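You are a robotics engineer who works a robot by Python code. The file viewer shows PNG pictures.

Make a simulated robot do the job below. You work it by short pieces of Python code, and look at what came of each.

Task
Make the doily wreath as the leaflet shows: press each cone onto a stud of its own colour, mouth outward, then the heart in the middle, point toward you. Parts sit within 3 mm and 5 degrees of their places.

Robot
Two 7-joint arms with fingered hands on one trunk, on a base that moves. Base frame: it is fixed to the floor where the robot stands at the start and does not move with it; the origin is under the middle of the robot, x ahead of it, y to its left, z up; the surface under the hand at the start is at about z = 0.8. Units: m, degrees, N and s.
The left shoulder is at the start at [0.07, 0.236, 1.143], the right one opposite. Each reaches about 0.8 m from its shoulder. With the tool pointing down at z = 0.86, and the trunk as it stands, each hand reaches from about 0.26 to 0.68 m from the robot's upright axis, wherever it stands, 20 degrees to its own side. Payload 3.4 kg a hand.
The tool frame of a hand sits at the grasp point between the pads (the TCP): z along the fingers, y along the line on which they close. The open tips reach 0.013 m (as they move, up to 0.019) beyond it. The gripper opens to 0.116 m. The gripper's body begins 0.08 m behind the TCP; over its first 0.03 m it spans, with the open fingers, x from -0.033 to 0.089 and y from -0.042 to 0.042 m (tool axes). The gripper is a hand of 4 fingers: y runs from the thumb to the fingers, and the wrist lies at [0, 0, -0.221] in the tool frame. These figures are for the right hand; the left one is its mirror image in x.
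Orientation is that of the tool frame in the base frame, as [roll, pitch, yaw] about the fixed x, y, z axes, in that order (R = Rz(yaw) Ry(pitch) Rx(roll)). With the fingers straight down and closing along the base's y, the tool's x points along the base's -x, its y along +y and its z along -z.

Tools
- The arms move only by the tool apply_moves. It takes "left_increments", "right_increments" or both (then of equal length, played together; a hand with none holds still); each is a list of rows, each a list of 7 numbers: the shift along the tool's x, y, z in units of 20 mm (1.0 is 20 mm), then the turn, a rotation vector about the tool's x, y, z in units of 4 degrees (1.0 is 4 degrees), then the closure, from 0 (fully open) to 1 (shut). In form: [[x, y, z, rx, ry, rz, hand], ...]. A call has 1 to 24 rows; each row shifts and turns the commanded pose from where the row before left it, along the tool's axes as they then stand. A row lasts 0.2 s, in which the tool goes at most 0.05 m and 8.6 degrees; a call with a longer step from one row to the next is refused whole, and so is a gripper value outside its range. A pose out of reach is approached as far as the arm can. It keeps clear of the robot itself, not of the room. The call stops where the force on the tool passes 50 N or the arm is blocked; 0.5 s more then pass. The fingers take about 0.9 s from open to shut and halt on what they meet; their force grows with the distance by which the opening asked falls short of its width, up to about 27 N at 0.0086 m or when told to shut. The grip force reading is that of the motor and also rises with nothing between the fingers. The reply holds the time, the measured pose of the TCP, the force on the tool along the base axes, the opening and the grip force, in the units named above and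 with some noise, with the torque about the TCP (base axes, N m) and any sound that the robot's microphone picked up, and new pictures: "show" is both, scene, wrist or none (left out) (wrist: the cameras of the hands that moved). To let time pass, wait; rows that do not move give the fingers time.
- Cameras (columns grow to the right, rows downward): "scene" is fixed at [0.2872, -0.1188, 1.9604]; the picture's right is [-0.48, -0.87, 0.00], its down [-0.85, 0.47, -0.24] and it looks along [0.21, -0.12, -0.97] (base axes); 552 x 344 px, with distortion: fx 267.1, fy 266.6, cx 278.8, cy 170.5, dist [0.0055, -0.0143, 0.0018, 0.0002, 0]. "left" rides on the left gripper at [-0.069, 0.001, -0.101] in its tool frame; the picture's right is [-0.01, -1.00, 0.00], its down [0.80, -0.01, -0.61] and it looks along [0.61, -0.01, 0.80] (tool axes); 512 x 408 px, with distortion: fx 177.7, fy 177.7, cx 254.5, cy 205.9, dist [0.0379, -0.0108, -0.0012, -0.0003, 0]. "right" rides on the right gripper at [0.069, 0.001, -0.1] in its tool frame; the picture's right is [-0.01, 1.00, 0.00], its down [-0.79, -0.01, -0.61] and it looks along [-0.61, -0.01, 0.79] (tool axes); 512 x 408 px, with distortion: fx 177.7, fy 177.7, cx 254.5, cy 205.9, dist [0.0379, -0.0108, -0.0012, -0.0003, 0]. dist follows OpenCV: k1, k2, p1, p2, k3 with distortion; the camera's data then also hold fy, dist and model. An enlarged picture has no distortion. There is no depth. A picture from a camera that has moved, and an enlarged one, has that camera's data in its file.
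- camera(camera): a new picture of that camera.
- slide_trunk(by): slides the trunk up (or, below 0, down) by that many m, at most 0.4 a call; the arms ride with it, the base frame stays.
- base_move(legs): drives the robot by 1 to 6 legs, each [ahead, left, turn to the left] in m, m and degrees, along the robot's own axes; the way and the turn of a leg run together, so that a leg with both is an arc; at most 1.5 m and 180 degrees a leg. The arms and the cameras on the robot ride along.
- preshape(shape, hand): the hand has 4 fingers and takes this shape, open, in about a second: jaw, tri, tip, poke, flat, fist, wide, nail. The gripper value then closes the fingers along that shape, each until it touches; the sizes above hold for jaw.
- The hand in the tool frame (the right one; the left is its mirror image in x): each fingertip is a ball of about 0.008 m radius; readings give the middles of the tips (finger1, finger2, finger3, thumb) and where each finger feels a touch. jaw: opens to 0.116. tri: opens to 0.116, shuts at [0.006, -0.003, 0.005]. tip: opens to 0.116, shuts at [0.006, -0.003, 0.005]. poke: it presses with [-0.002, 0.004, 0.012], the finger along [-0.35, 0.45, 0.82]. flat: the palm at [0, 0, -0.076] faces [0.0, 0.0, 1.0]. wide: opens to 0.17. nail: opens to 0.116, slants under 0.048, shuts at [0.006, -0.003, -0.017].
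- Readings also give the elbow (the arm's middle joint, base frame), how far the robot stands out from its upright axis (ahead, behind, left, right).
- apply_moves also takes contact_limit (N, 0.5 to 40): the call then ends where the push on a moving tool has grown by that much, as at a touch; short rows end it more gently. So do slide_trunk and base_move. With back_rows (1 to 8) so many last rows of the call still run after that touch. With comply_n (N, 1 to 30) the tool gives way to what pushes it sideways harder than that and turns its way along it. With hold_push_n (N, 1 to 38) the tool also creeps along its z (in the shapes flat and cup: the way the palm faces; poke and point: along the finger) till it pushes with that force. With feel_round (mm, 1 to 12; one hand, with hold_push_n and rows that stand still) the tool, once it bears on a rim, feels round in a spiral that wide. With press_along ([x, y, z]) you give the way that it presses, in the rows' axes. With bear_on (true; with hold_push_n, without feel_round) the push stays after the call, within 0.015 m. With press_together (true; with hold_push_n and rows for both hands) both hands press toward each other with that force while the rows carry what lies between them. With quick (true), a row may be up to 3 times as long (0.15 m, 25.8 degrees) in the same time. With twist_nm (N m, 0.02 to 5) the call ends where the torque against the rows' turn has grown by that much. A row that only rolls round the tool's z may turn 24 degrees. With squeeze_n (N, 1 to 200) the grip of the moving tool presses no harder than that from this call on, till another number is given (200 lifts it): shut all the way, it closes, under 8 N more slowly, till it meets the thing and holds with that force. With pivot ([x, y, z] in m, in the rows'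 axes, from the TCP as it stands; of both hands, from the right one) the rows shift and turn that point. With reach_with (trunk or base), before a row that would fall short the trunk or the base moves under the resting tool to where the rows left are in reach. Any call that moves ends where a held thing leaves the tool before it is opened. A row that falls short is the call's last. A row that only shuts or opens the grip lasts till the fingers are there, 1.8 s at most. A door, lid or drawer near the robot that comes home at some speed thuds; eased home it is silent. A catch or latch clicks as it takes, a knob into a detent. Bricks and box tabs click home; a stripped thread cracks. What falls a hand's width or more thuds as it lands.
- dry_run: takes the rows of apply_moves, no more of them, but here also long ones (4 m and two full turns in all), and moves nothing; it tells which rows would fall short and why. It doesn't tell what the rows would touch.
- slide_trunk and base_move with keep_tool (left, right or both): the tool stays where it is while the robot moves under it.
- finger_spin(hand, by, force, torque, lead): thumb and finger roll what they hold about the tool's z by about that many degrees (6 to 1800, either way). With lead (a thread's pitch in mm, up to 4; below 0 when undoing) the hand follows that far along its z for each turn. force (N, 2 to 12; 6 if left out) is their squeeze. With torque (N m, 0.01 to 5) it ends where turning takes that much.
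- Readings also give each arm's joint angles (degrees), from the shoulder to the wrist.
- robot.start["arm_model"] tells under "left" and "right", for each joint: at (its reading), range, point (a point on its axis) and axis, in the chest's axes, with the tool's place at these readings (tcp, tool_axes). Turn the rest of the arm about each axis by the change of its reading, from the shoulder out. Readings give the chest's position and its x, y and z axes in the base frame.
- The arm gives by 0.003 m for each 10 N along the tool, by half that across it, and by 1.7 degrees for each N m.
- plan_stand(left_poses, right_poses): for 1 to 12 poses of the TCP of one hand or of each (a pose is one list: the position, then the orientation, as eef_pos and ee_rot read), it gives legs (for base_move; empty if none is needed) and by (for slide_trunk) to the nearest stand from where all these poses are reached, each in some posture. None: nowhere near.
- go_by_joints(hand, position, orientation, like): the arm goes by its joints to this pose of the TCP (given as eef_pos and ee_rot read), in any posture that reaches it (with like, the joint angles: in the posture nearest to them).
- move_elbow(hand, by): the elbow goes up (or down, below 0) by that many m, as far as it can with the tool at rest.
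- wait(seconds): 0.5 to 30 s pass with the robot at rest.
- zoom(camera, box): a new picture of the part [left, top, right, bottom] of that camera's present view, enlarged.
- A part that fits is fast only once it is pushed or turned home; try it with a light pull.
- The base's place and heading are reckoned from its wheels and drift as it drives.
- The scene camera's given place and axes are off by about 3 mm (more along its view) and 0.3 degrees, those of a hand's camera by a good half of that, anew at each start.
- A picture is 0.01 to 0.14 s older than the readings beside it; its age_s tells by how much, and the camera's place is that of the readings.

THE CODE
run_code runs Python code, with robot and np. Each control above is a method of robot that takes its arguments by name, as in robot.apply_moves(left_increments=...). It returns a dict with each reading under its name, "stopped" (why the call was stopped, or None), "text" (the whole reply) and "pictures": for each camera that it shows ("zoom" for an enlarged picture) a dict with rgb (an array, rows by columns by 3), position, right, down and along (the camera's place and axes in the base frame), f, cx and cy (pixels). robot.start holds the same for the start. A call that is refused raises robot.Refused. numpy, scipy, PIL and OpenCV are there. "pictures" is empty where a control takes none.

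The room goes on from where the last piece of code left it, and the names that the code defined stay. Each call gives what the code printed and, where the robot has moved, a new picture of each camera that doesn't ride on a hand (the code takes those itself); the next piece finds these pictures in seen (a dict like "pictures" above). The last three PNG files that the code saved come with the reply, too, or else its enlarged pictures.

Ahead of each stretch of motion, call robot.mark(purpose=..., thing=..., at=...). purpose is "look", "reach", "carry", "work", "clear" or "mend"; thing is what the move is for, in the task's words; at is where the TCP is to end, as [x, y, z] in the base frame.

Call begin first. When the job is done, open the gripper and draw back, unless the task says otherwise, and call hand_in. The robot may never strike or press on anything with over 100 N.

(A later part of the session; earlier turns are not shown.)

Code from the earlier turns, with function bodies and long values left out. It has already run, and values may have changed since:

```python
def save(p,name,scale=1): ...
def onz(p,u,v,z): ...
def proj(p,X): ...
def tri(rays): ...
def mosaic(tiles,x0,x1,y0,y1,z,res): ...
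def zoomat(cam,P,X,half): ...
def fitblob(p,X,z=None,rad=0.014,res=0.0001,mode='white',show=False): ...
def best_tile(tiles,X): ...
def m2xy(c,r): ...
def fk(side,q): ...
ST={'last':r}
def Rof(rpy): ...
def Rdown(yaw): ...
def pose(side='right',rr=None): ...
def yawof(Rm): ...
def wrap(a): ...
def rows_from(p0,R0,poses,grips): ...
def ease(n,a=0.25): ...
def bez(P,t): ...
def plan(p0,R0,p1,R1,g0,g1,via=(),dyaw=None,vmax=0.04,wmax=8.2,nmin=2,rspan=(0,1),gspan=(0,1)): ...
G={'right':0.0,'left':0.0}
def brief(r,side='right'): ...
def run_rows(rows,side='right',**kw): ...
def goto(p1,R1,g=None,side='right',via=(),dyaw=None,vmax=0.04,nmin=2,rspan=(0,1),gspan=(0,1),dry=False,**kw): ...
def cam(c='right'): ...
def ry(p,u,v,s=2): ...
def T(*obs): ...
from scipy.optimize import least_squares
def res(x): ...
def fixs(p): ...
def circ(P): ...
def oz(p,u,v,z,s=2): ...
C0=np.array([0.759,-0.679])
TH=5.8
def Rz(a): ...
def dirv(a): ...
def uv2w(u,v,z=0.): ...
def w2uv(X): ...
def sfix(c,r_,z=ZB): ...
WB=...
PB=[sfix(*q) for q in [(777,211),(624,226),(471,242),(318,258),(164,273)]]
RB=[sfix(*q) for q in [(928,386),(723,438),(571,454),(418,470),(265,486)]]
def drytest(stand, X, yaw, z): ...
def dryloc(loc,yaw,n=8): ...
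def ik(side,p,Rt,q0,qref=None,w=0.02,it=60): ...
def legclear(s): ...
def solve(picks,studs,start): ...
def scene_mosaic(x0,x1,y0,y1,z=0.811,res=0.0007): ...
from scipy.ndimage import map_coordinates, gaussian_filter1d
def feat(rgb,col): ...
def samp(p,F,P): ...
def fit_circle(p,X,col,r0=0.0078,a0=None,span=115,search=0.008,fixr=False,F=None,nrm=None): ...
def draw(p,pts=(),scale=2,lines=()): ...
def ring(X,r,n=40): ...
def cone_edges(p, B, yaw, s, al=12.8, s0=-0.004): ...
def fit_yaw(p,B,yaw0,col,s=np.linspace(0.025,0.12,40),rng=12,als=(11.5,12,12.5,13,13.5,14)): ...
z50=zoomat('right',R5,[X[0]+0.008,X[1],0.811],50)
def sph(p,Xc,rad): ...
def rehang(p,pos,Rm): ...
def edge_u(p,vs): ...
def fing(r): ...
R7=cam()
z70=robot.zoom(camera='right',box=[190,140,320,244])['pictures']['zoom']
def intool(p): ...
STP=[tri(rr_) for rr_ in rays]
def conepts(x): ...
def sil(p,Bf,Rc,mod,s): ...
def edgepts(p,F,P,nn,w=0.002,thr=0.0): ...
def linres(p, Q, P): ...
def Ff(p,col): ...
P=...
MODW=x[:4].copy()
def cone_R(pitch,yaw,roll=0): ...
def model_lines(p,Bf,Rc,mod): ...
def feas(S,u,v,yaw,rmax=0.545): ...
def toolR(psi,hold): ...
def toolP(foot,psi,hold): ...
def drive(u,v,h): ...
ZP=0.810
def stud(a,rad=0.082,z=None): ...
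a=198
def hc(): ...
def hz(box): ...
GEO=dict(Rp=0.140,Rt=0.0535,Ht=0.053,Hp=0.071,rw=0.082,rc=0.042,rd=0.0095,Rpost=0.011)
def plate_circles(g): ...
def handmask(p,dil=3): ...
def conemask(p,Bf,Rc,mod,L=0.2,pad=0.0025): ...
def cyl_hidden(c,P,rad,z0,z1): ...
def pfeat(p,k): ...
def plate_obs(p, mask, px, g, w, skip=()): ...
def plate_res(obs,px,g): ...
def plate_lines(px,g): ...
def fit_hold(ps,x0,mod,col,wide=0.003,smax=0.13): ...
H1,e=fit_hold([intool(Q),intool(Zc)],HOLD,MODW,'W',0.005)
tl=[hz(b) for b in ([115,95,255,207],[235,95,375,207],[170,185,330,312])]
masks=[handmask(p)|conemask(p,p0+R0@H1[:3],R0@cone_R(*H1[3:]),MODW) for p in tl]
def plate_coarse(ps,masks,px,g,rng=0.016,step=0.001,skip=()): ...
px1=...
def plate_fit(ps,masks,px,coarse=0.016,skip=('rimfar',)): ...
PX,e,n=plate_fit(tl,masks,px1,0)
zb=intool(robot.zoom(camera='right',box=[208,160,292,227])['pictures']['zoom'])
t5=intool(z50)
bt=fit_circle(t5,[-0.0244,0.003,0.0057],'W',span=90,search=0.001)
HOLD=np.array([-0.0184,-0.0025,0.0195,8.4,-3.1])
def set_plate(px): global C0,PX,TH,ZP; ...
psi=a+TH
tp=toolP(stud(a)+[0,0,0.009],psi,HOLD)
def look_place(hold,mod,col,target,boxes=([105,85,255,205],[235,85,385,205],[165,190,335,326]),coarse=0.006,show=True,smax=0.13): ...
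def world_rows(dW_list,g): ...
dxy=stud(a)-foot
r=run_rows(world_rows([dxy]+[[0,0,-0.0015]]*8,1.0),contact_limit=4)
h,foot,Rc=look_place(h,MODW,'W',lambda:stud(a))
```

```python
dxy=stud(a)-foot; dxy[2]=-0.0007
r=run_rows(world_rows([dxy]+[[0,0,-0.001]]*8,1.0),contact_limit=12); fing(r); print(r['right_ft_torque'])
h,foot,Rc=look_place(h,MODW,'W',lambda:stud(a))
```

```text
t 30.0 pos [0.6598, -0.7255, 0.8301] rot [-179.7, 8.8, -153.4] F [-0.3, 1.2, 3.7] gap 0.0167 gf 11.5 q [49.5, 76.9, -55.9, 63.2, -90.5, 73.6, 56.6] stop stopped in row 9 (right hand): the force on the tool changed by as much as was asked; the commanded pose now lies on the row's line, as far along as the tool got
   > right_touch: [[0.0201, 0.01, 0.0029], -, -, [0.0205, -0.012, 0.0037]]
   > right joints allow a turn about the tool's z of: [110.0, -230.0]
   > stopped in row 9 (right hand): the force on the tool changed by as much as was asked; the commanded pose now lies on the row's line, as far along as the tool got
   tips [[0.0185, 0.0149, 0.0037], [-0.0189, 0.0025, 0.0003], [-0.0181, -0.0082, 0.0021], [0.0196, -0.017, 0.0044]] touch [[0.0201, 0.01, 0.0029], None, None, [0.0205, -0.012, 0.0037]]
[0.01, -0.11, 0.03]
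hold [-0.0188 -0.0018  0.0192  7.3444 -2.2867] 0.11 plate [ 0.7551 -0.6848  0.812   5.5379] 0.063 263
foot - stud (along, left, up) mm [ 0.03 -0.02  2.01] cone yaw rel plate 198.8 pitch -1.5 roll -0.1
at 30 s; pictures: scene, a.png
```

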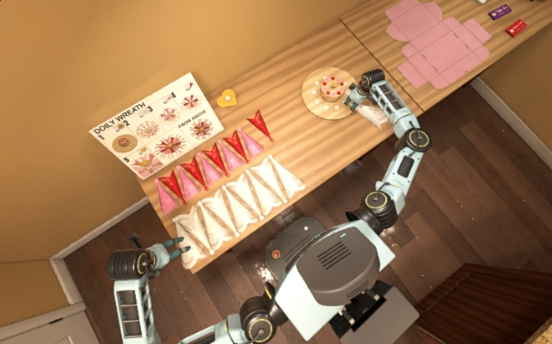

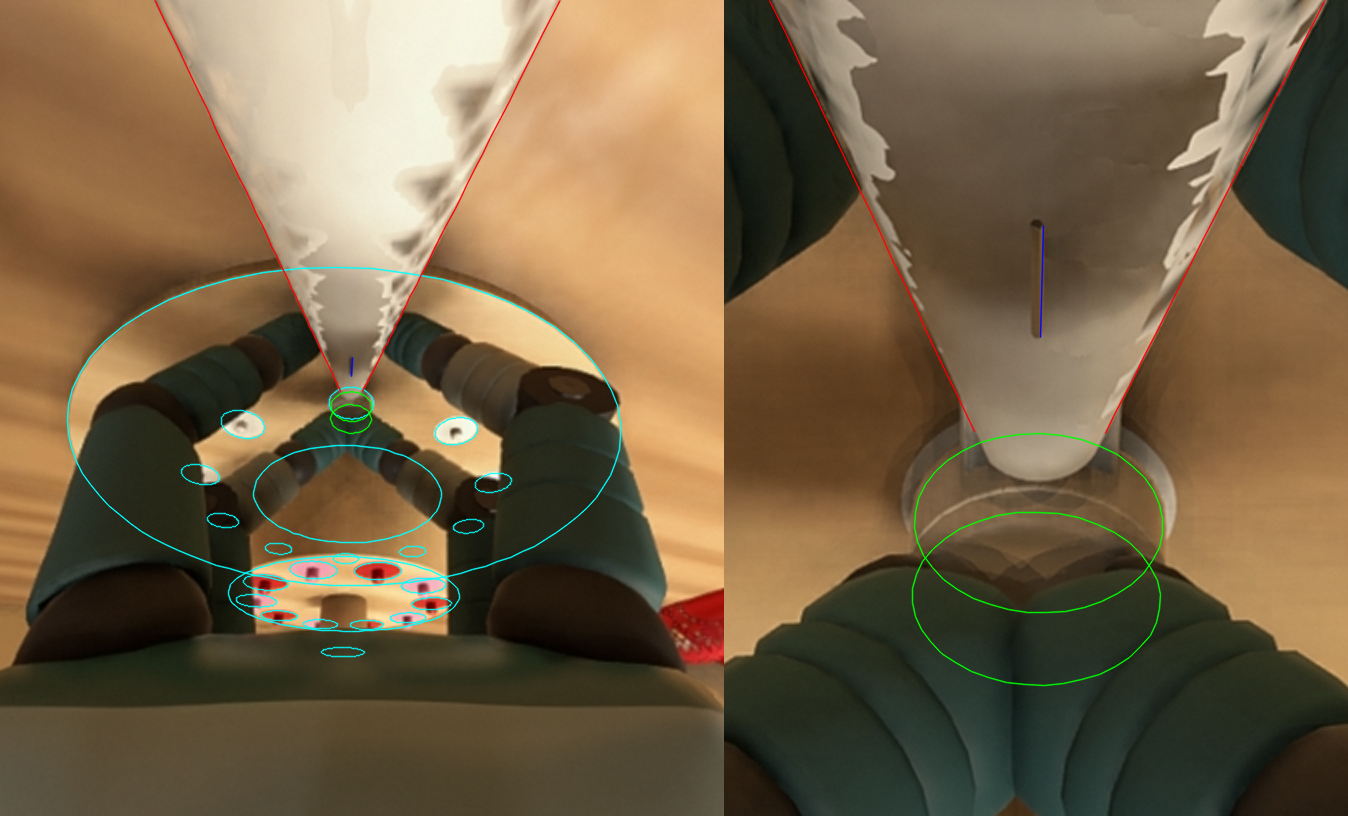

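```python
zs1=fixs(robot.zoom(camera='scene',box=[322,80,372,111])['pictures']['zoom'])
PXS=np.array([0.759,-0.6786,0.81,5.745])
def to_scene(P): return (np.atleast_2d(P)-PX[:3])@Rz(PXS[3]-PX[3]).T+PXS[:3]
ln=[(to_scene(P),c) for P,c in model_lines(hc(),foot,Rc,MODW)[2:]]
save(draw(zs1,lines=plate_lines(PXS,GEO)+ln),'a.png'); save(zs1,'b.png',2)
zb=intool(robot.zoom(camera='right',box=[228,180,272,215])['pictures']['zoom']); save(zb,'c.png',2)
```

```text
at 30 s; pictures: a.png, b.png, c.png
```

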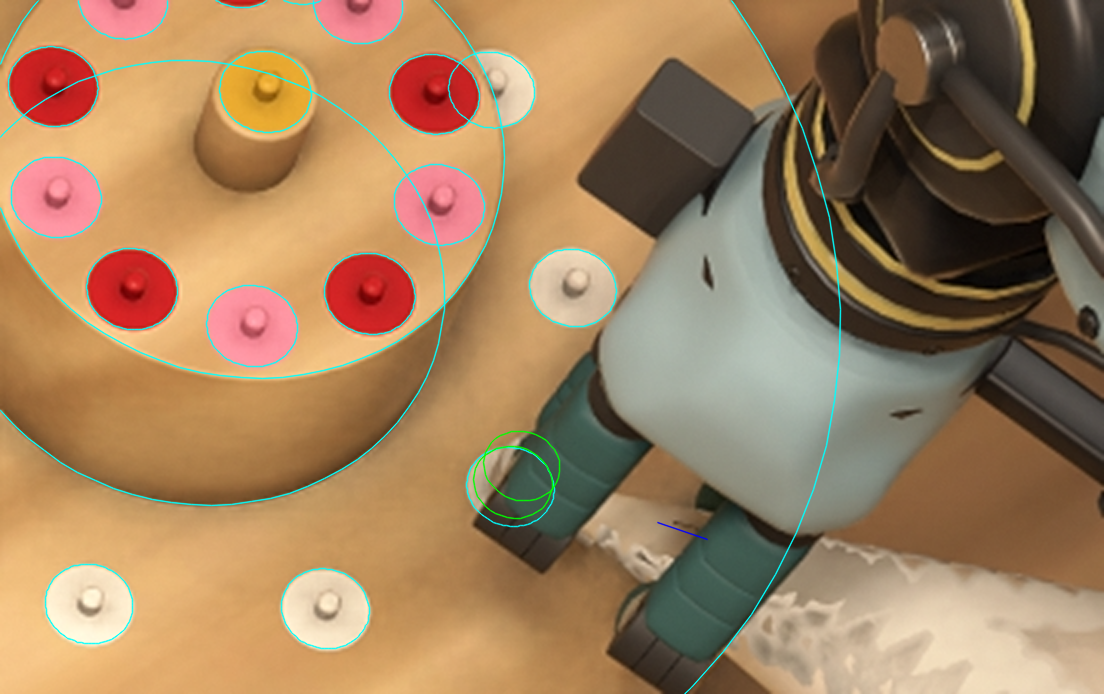

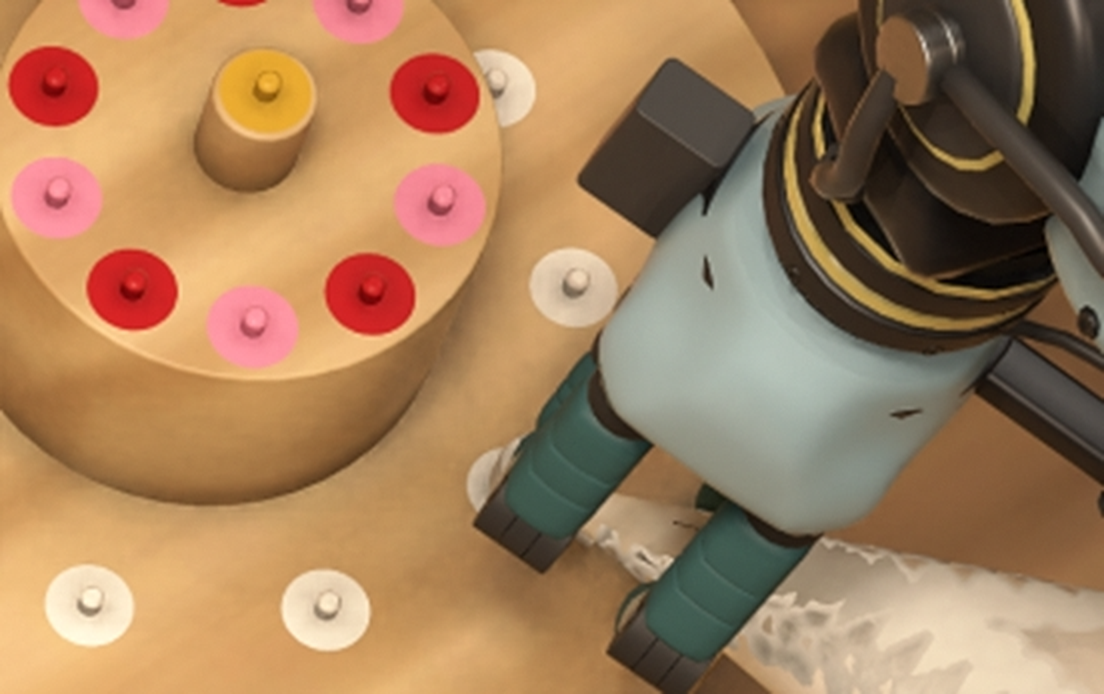

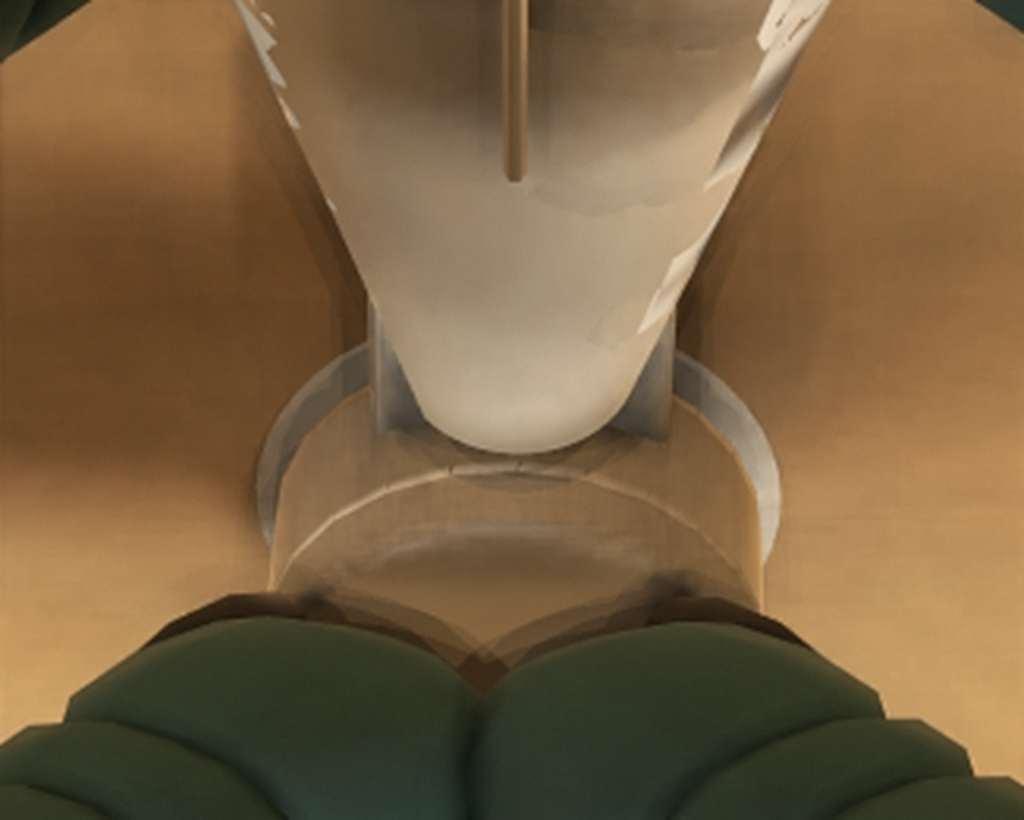

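```python
t2=tl[2]; gp=np.array([0.7555,-0.6854,0.8119+0.073])
for hh in (0.003,0.004,0.005,0.006): print(hh,(proj(t2,gp+[0,0,hh])+0.5)*2)
robot.mark(purpose='work',thing='white cone',at=[float(v) for v in pose()[0]-0.003*dirv(psi)-[0,0,0.005]])
d=-dirv(psi)
r=run_rows(world_rows([d*0.001+[0,0,0.001],d*0.0018]+[[0,0,-0.001]]*9,1.0),contact_limit=6); fing(r); print(r['right_ft_torque'])
h,foot,Rc=look_place(h,MODW,'W',lambda:stud(a))
```

```text
0.003 [[479.0797 645.0402]]
0.004 [[478.7762 651.6894]]
0.005 [[478.4703 658.3921]]
0.006 [[478.1619 665.1492]]
t 32.6 pos [0.662, -0.7229, 0.8253] rot [-179.8, 8.2, -153.4] F [0.2, 0.1, 2.3] gap 0.0158 gf 12.0 q [50.0, 75.6, -55.9, 62.0, -91.5, 74.1, 56.8] stop stopped in row 10 (right hand): the force on the tool changed by as much as was asked; the commanded pose now lies on the row's line, as far along as the tool got
   > right_touch: [[0.0195, 0.0108, 0.0026], -, -, [0.0203, -0.0116, 0.0042]]
   > right joints allow a turn about the tool's z of: [110.0, -230.0]
   > heard: snap
   > stopped in row 10 (right hand): the force on the tool changed by as much as was asked; the commanded pose now lies on the row's line, as far along as the tool got
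   tips [[0.0185, 0.0149, 0.0037], [-0.0188, 0.002, 0.0017], [-0.0195, -0.0101, 0.0024], [0.0196, -0.017, 0.0044]] touch [[0.0195, 0.0108, 0.0026], None, None, [0.0203, -0.0116, 0.0042]]
[0.01, -0.06, -0.05]
hold [-0.0185 -0.0019  0.0194  8.2531 -2.2631] 0.11 plate [ 0.7543 -0.6836  0.8111  5.6296] 0.073 224
foot - stud (along, left, up) mm [-2.86 -0.03 -2.44] cone yaw rel plate 198.7 pitch 0.1 roll -0.1
at 33 s; pictures: scene, a.png
```

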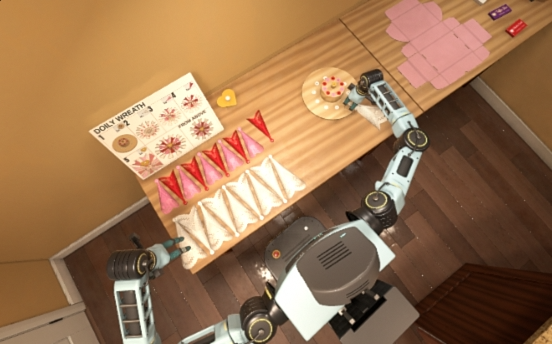

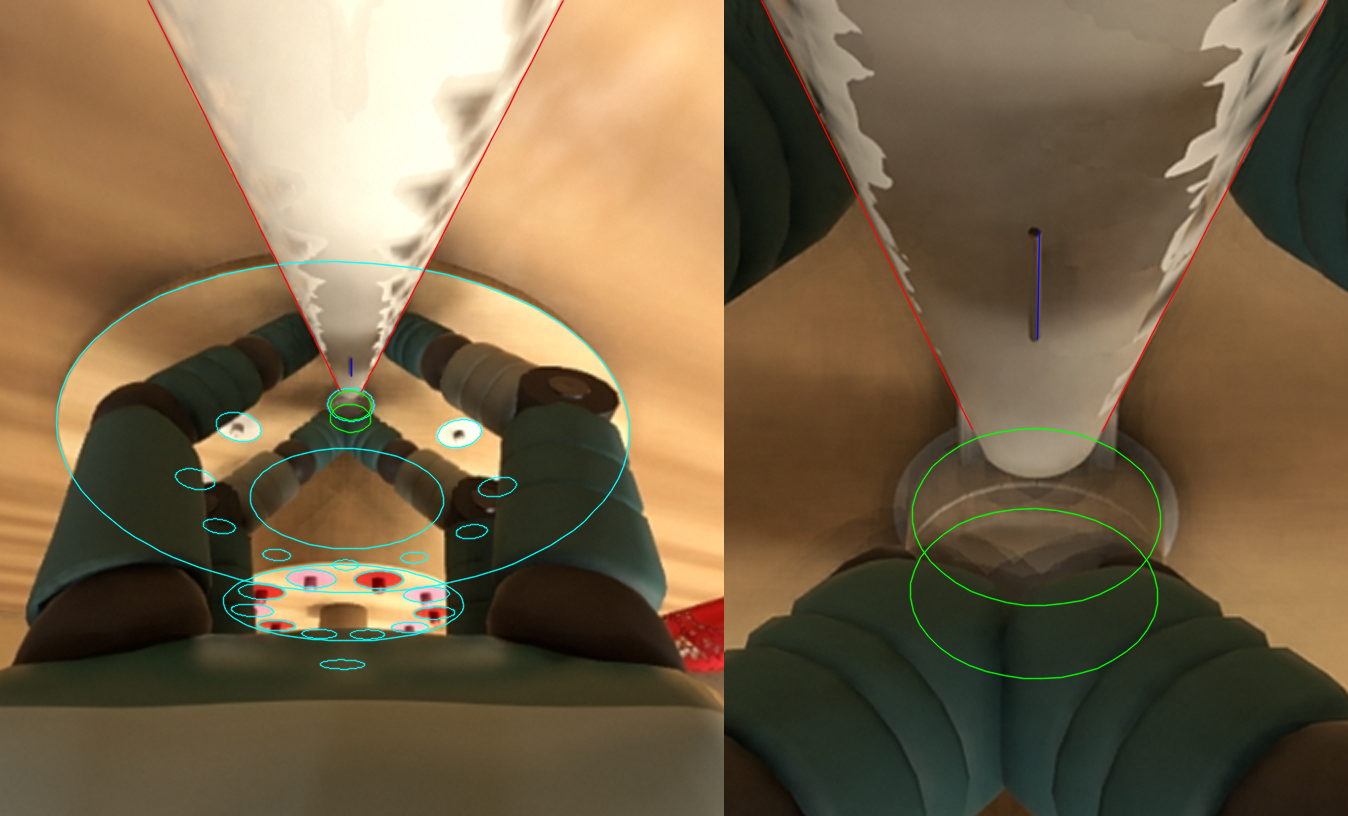

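```python
CAL={'pose':pose(),'PX':PX.copy(),'full':cam(),'zb':robot.zoom(camera='right',box=[208,160,292,227])['pictures']['zoom'],'zm':robot.zoom(camera='right',box=[150,60,360,228])['pictures']['zoom'],'zz':robot.zoom(camera='right',box=[228,174,272,209])['pictures']['zoom']}
p0,R0=pose(); ftrue=R0.T@(stud(a)-p0); print('true foot in tool',ftrue)
zs1=fixs(robot.zoom(camera='scene',box=[322,80,402,130])['pictures']['zoom']); save(zs1,'b.png',2)
tz=intool(CAL['zz']); Rc_t=R0.T@Rz(TH+198.7)
save(draw(tz,lines=[(ftrue+ring([0,0,hh],r_)@Rc_t.T,c) for hh,r_,c in((0,0.0094,(0,255,255)),(0,0.0085,(0,255,0)),(0.005,0.0085,(255,255,0)))]),'a.png')
save(tz,'c.png',2)
```

```text
true foot in tool [-0.016  -0.0018  0.0166]
at 33 s; pictures: b.png, a.png, c.png
```

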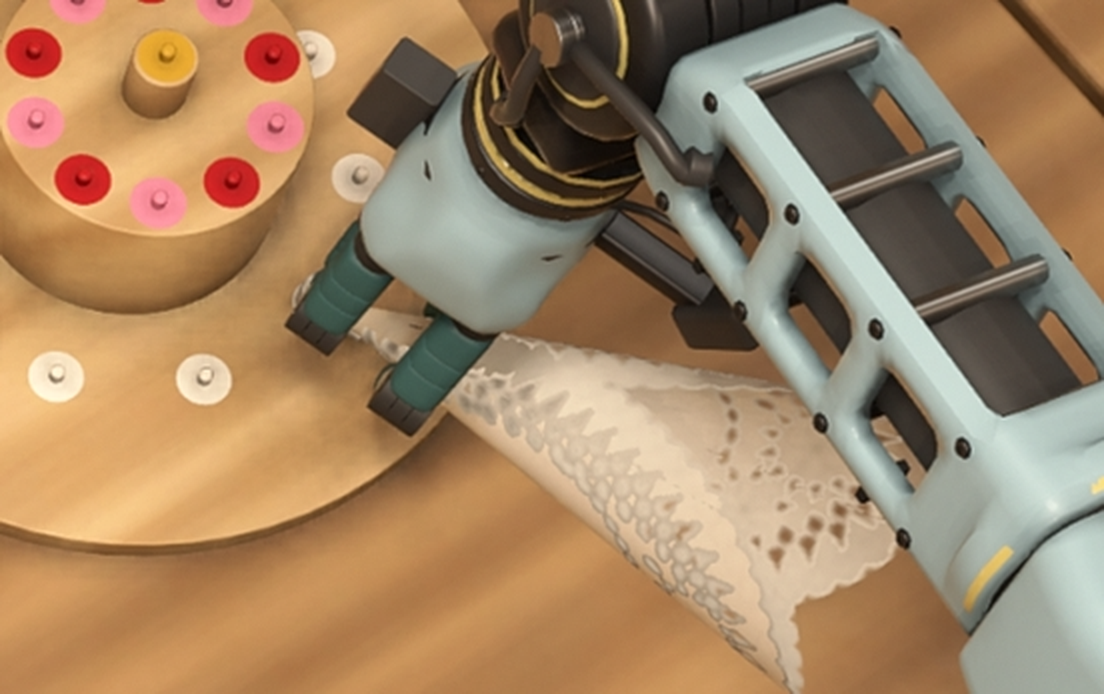

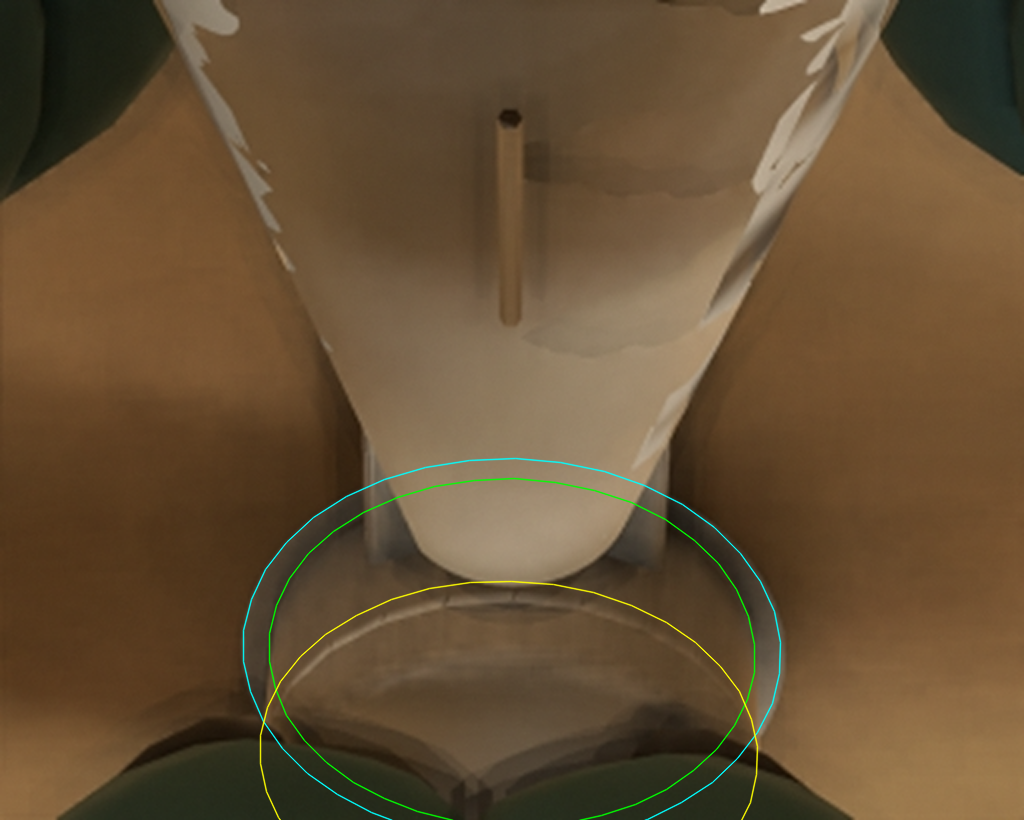

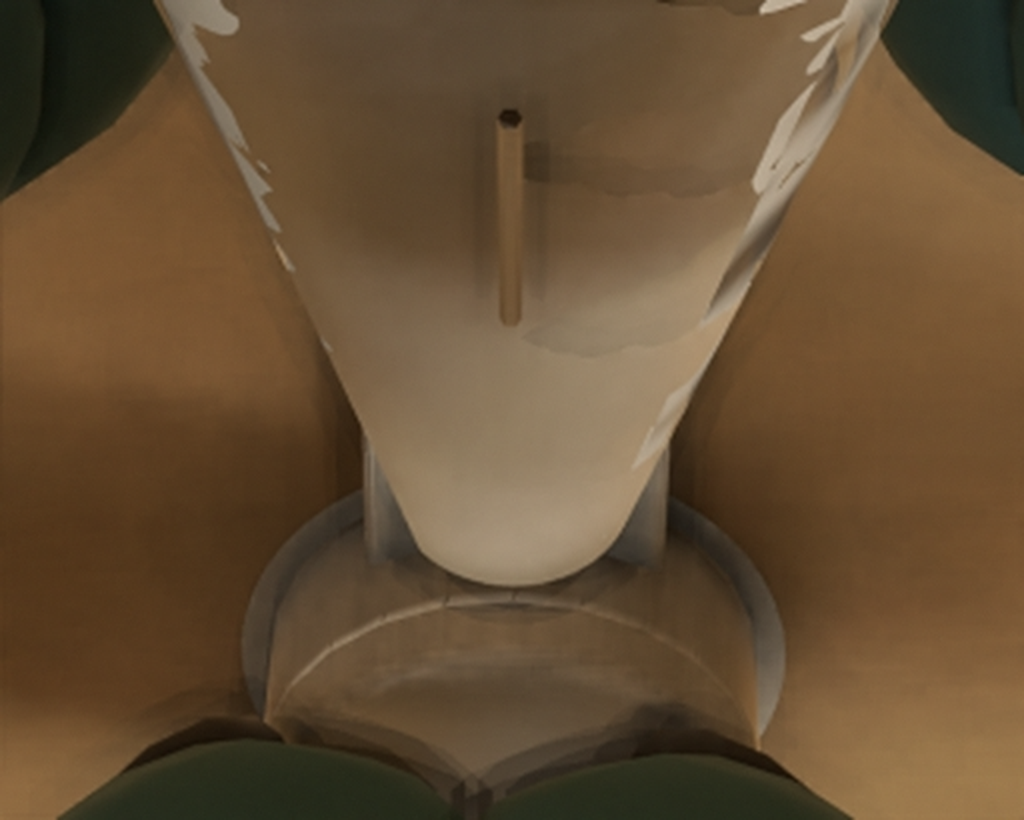

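```python
CP=np.array([0.0676,0.0028,-0.0978]); ZT=0.8013
robot.mark(purpose='clear',thing='white cone',at=[float(v) for v in pose()[0]+[0,0,0.08]])
r=run_rows([[0,0,0,0,0,0,0.76]]); fing(r)
p0,R0=pose(); Q=hc(); zb=hz([208,165,292,232]); zm=hz([150,60,360,228])
tl=[hz(b) for b in ([105,85,255,205],[235,85,385,205],[165,190,335,326])]
Rc=Rz(TH+198.7); masks=[handmask(p)|conemask(p,stud(a)-[0,0,0.0025],Rc,MODW) for p in tl]
px,e2,n=plate_fit(tl,masks,PX-[0,0,0.0025],0.005); set_plate(px); print(px,e2,n,'foot in tool',R0.T@(stud(a)-p0))
for hh in (0.0065,0.007,0.0075,0.008):
    X,rr,P,n=fit_circle(zb,stud(a)+[0,0,hh],'W',r0=0.008,span=85,search=0.002); print(hh,Rz(-TH-a)@(X-stud(a))*1000,rr,n)
save(draw(zb,[(P,(255,0,0))],lines=[(ring(stud(a)+[0,0,hh],r_),c) for hh,r_,c in((0,0.0094,(0,255,255)),(0.0058,0.0085,(255,255,0)))]),'a.png'); save(Q,'b.png',2)
```

```text
t 34.1 pos [0.6619, -0.7234, 0.8257] rot [-179.9, 8.1, -153.4] F [0.7, -1.3, 0.1] gap 0.0245 gf 0.1 q [49.9, 75.6, -56.0, 62.2, -91.5, 74.1, 56.9] stop None
   > right_touch: [[0.0198, 0.0091, 0.0008], -, [-0.0187, -0.0118, 0.0112], [0.0204, -0.0126, 0.003]]
   > right joints allow a turn about the tool's z of: [110.0, -230.0]
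   tips [[0.0183, 0.0154, 0.0027], [-0.0189, 0.0099, 0.0012], [-0.0196, -0.0106, 0.0023], [0.0186, -0.0194, 0.0034]] touch [[0.0198, 0.0091, 0.0008], None, [-0.0187, -0.0118, 0.0112], [0.0204, -0.0126, 0.003]]
Traceback (most recent call last):
  File "code46", line 8, in <module>
    px,e2,n=plate_fit(tl,masks,PX-[0,0,0.0025],0.005); set_plate(px); print(px,e2,n,'foot in tool',R0.T@(stud(a)-p0))
                               ~~^~~~~~~~~~~~~
ValueError: operands could not be broadcast together with shapes (4,) (3,)
at 34 s; pictures: scene, 286_zoom.png, 287_zoom.png, 288_zoom.png
```

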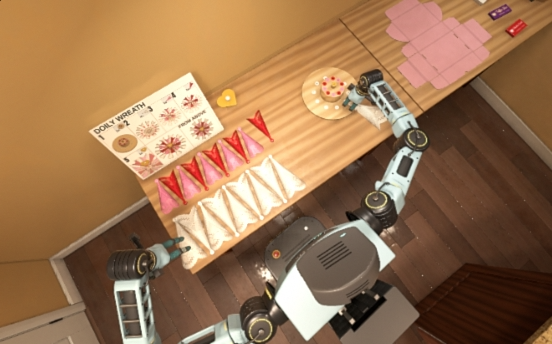

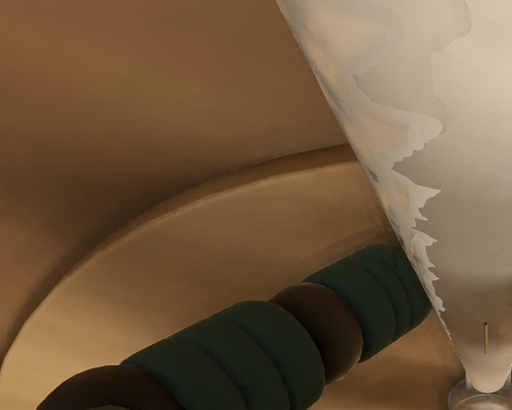

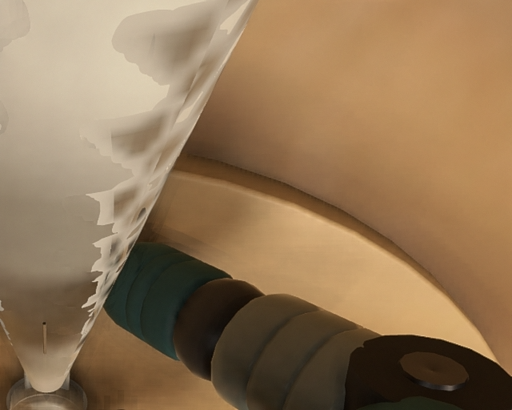

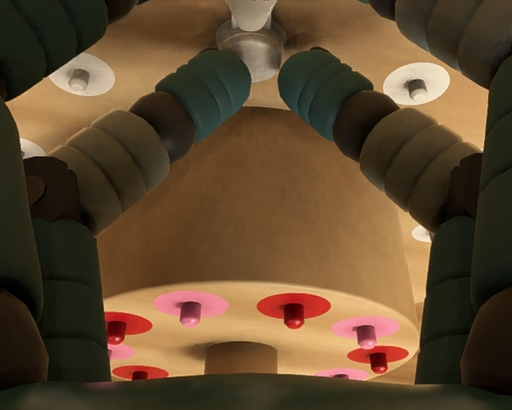

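```python
r=run_rows(world_rows([[0,0,0.001]],0.70)+world_rows([[0,0,0.001]],0.68)+world_rows([[0,0,0.003],[0,0,0.008],[0,0,0.014],[0,0,0.012]],0.68)); fing(r)
p0,R0=pose(); Q=hc(); zb=hz([208,140,292,207]); zm=hz([150,40,360,208])
tl=[hz(b) for b in ([105,85,255,205],[235,85,385,205],[165,170,335,306])]
PXg=PX-[0,0,0.0025,0]; Rc=Rz(TH+198.7); masks=[handmask(p)|conemask(p,stud(a)-[0,0,0.0025],Rc,MODW) for p in tl]
px,e2,n=plate_fit(tl,masks,PXg,0.005); set_plate(px); print(px,e2,n,'foot in tool',R0.T@(stud(a)-p0))
for hh in (0.0065,0.007,0.0075,0.008):
    X,rr,P,n=fit_circle(zb,stud(a)+[0,0,hh],'W',r0=0.008,span=85,search=0.002); print(hh,Rz(-TH-a)@(X-stud(a))*1000,rr,n)
save(draw(zb,[(P,(255,0,0))],lines=[(ring(stud(a)+[0,0,hh],r_),c) for hh,r_,c in((0,0.0094,(0,255,255)),(0.0058,0.0085,(255,255,0)))]),'a.png'); save(Q,'b.png',2)
```

```text
t 36.1 pos [0.6628, -0.725, 0.8657] rot [-179.9, 8.1, -153.4] F [0.9, -0.3, 0.0] gap 0.0362 gf 0.1 q [53.4, 77.6, -54.2, 64.5, -92.5, 79.5, 57.9] stop None
   > right joints allow a turn about the tool's z of: [110.0, -230.0]
   tips [[0.0195, 0.027, 0.0054], [-0.0194, 0.0265, 0.0045], [-0.0193, -0.0271, 0.0033], [0.0189, -0.027, 0.0046]] touch None
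[ 0.7575 -0.6844  0.8107  5.5864] 0.05563812096590395 404 foot in tool [-0.013  -0.0017  0.0574]
0.0065 [-0.8557 -0.0947  6.5   ] 0.00807868623538033 48
0.007 [-0.4776 -0.0925  7.    ] 0.008048765559832666 48
0.0075 [-0.0993 -0.0904  7.5   ] 0.008019418214851876 48
0.008 [ 0.2763 -0.0874  8.    ] 0.007987884535010668 48
at 36 s; pictures: scene, a.png, b.png
```

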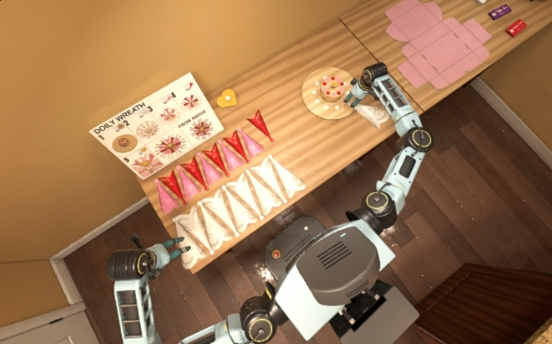

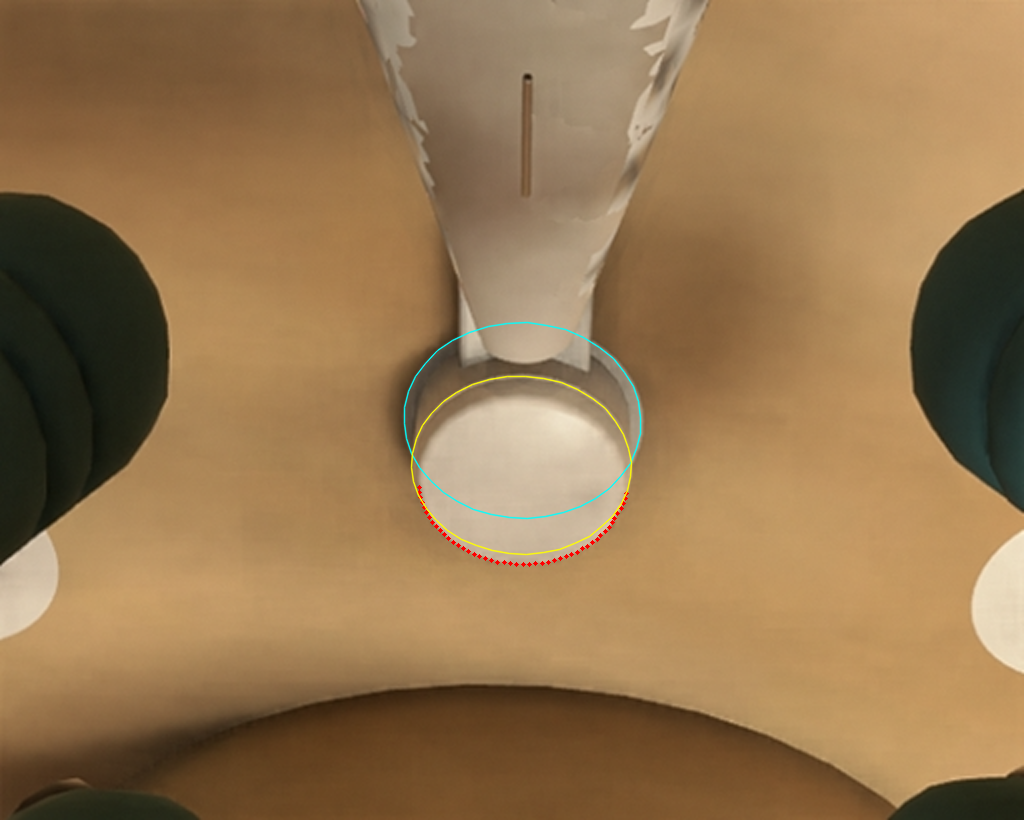

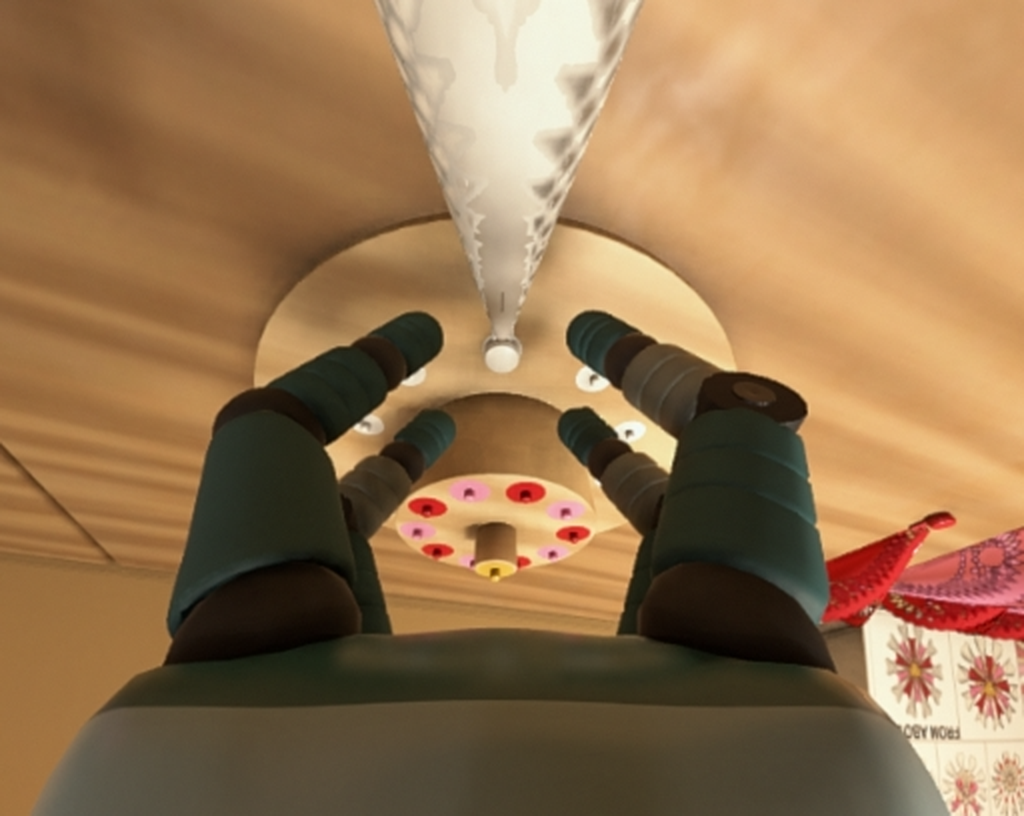

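```python
HC=0.0076
ss=np.linspace(0.016,0.13,50)
def fit_mod(views,x0,col,smax=0.13):
    x=np.r_[x0,np.zeros(len(views))]; s_=np.linspace(0.016,smax,50)
    for it in range(4):
        obs=[(i,pp,j,edgepts(pp,Ff(pp,col),P,nn,0.003 if it==0 else 0.0015)) for i,(ps,Bf,Rc) in enumerate(views) for pp in ps for j,(P,nn) in enumerate(sil(pp,Bf,Rc@Rz(x[4+i]),x[:4],s_))]
        f=lambda y:np.concatenate([linres(pp,Q_,sil(pp,views[i][1],views[i][2]@Rz(y[4+i]),y[:4],s_)[j][0])*1000 for i,pp,j,Q_ in obs]+[[(y[1]-x0[1])*3000,(y[3]-x0[3])*1.0]])
        s=least_squares(f,x,loss='cauchy',f_scale=0.25,x_scale=[.001,.001,1,1]+[1]*len(views)); x=s.x
    return x,np.median(np.abs(s.fun))
pc,Rc_=CAL['pose']; fc=np.array([-0.016,-0.0018,0.0166])+(CP-np.array([0.0695,0.0028,-0.1003]))
x,e=fit_mod([([Q,zm],stud(a),Rz(TH+198.7)),([intool(CAL['full']),intool(CAL['zm'])],fc,Rc_.T@Rz(CAL['PX'][3]+198.7))],MODW,'W'); print(x,e,fc)
MODW=x[:4].copy()
STP=[(S_[0]*0.976,S_[1]) for S_ in STP]
def model_lines(p,Bf,Rc,mod):
    return [(e[0],(255,0,0)) for e in sil(p,Bf,Rc,mod,ss)]+[(Bf+(ring([0,0,h],r_))@Rc.T,(0,255,0)) for h,r_ in((0,0.0085),(0.0058,0.0085))]
def button_width(p,Bf,Rc):
    c=Rc.T@(p['position']-Bf); a0=np.arctan2(c[1],c[0]); out=[]; f=np.log(p['rgb'].astype(float)+8)
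    for sg in(1,-1):
        an=a0+sg*np.arccos(0.0085/np.hypot(c[0],c[1])); E=np.array([np.cos(an),np.sin(an),0]); rs=np.linspace(0.0077,0.0091,57); hs=np.linspace(0.0008,0.003,12)
        P=Bf+(rs[None,:,None]*E+hs[:,None,None]*np.array([0,0,1.]))@Rc.T
        V=np.stack([samp(p,f[...,k],P).mean(0) for k in range(3)],1); g=np.linalg.norm(gaussian_filter1d(V,1.5,axis=0,order=1),axis=1); out.append((rs[g.argmax()],g.max()))
    return out
for nm,ps,zz in (('CAL',[CAL['full'],CAL['zm']],CAL['zz']),('z70',[R7,z70],z70)):
    hh,e=fit_hold([intool(p) for p in ps],np.array([-0.018,-0.002,0.019,8,-2.3]),MODW,'W'); print(nm,hh,e,button_width(intool(zz),hh[:3],cone_R(*hh[3:])))
save(draw(intool(CAL['zz']),lines=model_lines(intool(CAL['zz']),fc,cone_R(8.2,-2.2),MODW)),'a.png')
```

```text
[-0.0031  0.0006 13.2447 14.1038 -0.0083  0.0308] 0.14419351871375038 [-0.0179 -0.0018  0.0191]
CAL [-0.0181 -0.0018  0.019   8.0182 -2.2731] 0.08249455090418872 [(np.float64(0.008425), np.float64(0.12482868781652963)), (np.float64(0.0085), np.float64(0.04749834878237044))]
z70 [-0.0198 -0.0018  0.0189  7.1638 -2.2631] 0.11784943272076023 [(np.float64(0.00875), np.float64(0.03098706422295237)), (np.float64(0.009025), np.float64(0.014140144069902784))]
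at 36 s; pictures: a.png
```

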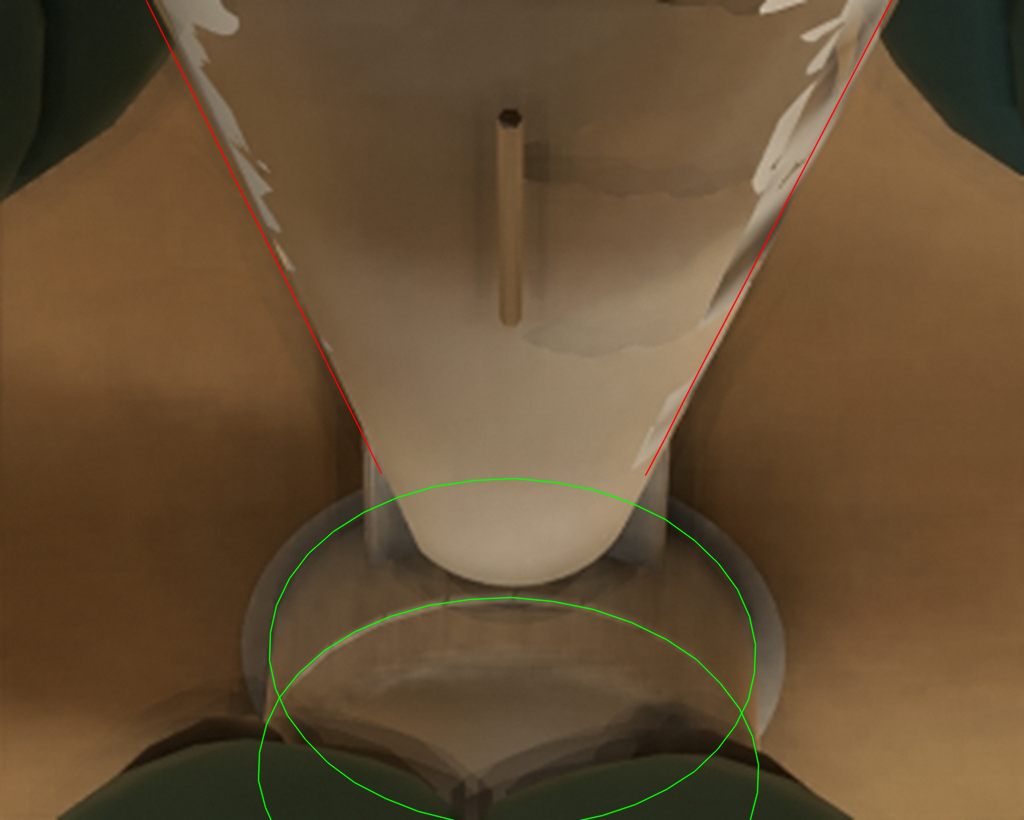

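```python
def uv0(X): return (Rz(-5.8)@np.array([X[0]-0.759,X[1]+0.679,0]))[:2]
WU=[uv0(X) for X in WB]; PU=[uv0(X) for X in PB]; RU=[uv0(X) for X in RB]
FP=np.array([-0.018,0,0.0197,9.0,0.0])
def j7_dyaw(p1,R1):
    """turn about the vertical that keeps joint 7 in range at the goal"""
    bx,by,bh=ST['last']['robot x, y, heading']; ch=np.array(ST['last']['chest position']); A=np.array(ST['last']['chest axes']).T
    q0=np.array(ST['last']['right_joint angles']); p0,R0=pose(); best=None
    for k in(-1,0,1):
        dy=wrap(yawof(R1)-yawof(R0))+360*k
        if abs(dy)>330: continue
        ps,_=plan(p0,R0,np.array(p1),R1,0,0,dyaw=dy,vmax=0.06,wmax=20); q=q0.copy(); ok=True
        for p,Rm in ps: q,e,_=ik('right',A.T@(p-ch),A.T@Rm,q,it=8)
        if e<0.004 and (best is None or abs(dy)<abs(best[0])): best=(dy,q)
    print('turn',None if best is None else (round(best[0]),np.round(best[1])))
    return best[0]
def transit(p1,R1,g,zc,rspan=(0.1,0.9),gspan=(0,1),dyaw=None,go=True):
    p0,R0=pose(); dy=j7_dyaw(p1,R1) if dyaw is None else dyaw
    via=[np.r_[p0[:2],zc+max(0,zc-p0[2])*0.9],np.r_[(p0[:2]+p1[:2])/2,zc],np.r_[p1[:2],zc+max(0,zc-p1[2])*0.9]]
    poses,gr=plan(p0,R0,np.array(p1),R1,G['right'],g,via,dy,0.045,rspan=rspan,gspan=gspan)
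    k=max(1,int(np.ceil(len(poses)/24))); sub=poses[::-1][::k][::-1]
    t=robot.dry_run(right_increments=rows_from(p0,R0,sub,[g]*len(sub)))['text'].split('\n')[0]; print(len(poses),'rows;',t)
    if not t.startswith('every'): raise RuntimeError('out of reach')
    if go: return run_rows(rows_from(p0,R0,poses,gr))
    return poses
def hover_pick(uv,ang,nb,zc=0.92,H=0.081,off=0.028,g=0.776,name='white cone',**kw):
    psi=ang+TH; B=uv2w(uv[0],uv[1],ZT)
    robot.mark(purpose='reach',thing=name,at=[float(v) for v in toolP(B,psi,FP)])
    return transit(toolP(B-nb*off*dirv(psi+90)+[0,0,H],psi,FP),toolR(psi,FP),g,zc,**kw)
def look_pick(uv,ang,col,mod,search=0.01,rng=8,smax=0.12,B0=None):
    Q=hc(); B=uv2w(uv[0],uv[1],ZT+HC) if B0 is None else np.r_[B0[:2],ZT+HC]; u,v=proj(Q,B)[0]; zb=hz([u-45,v-42,u+45,v+30])
    X,rr,P,n=fit_circle(zb,B,col,r0=0.008,span=85,search=search); Bf=np.r_[X[:2],ZT]; F=Ff(Q,col); s_=np.linspace(0.02,smax,40); best=(-9,0); H_,W_=F.shape
    for y in np.arange(ang+TH-rng,ang+TH+rng,0.25):
        sc=0
        for Pp,nn in sil(Q,Bf,Rz(y),mod,s_):
            uv_=proj(Q,Pp); m=(uv_[:,0]>2)&(uv_[:,0]<W_-3)&(uv_[:,1]>2)&(uv_[:,1]<H_-3)
            sc+=np.clip(samp(Q,F,Pp[m]-nn*0.0012)-samp(Q,F,Pp[m]+nn*0.0012),-0.1,0.25).sum()
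        if sc>best[0]: best=(sc,y)
    print('button',Bf,'uv',w2uv(Bf)[:2],'r',round(rr*1000,2),'n',n,'yaw',round(best[1],1),'rel',round(best[1]-TH,1))
    save(np.hstack([draw(Q,lines=model_lines(Q,Bf,Rz(best[1]),mod))[:700],draw(zb,[(P,(255,0,0))])[:700,250:774]]),'a.png')
    return Bf,best[1]
r=hover_pick(WU[1],180,-1)
Bf,psi=look_pick(WU[1],180,'W',MODW)
```

```text
turn (-21, array([  61.,   45.,  -61.,  110., -115.,  100.,  152.]))
12 rows; every row is in reach
t 39.7 pos [0.599, -0.3042, 0.8987] rot [180.0, 9.0, -174.2] F [0.8, 0.0, -0.2] gap 0.026 gf 0.1 q [60.7, 44.6, -60.7, 111.2, -115.0, 99.9, 151.7] stop None
   > right joints allow a turn about the tool's z of: [30.0, -330.0]
button [ 0.6248 -0.2714  0.8013] uv [-0.0918  0.4239] r 7.17 n 12 yaw 188.1 rel 182.5
at 40 s; pictures: scene, a.png
```

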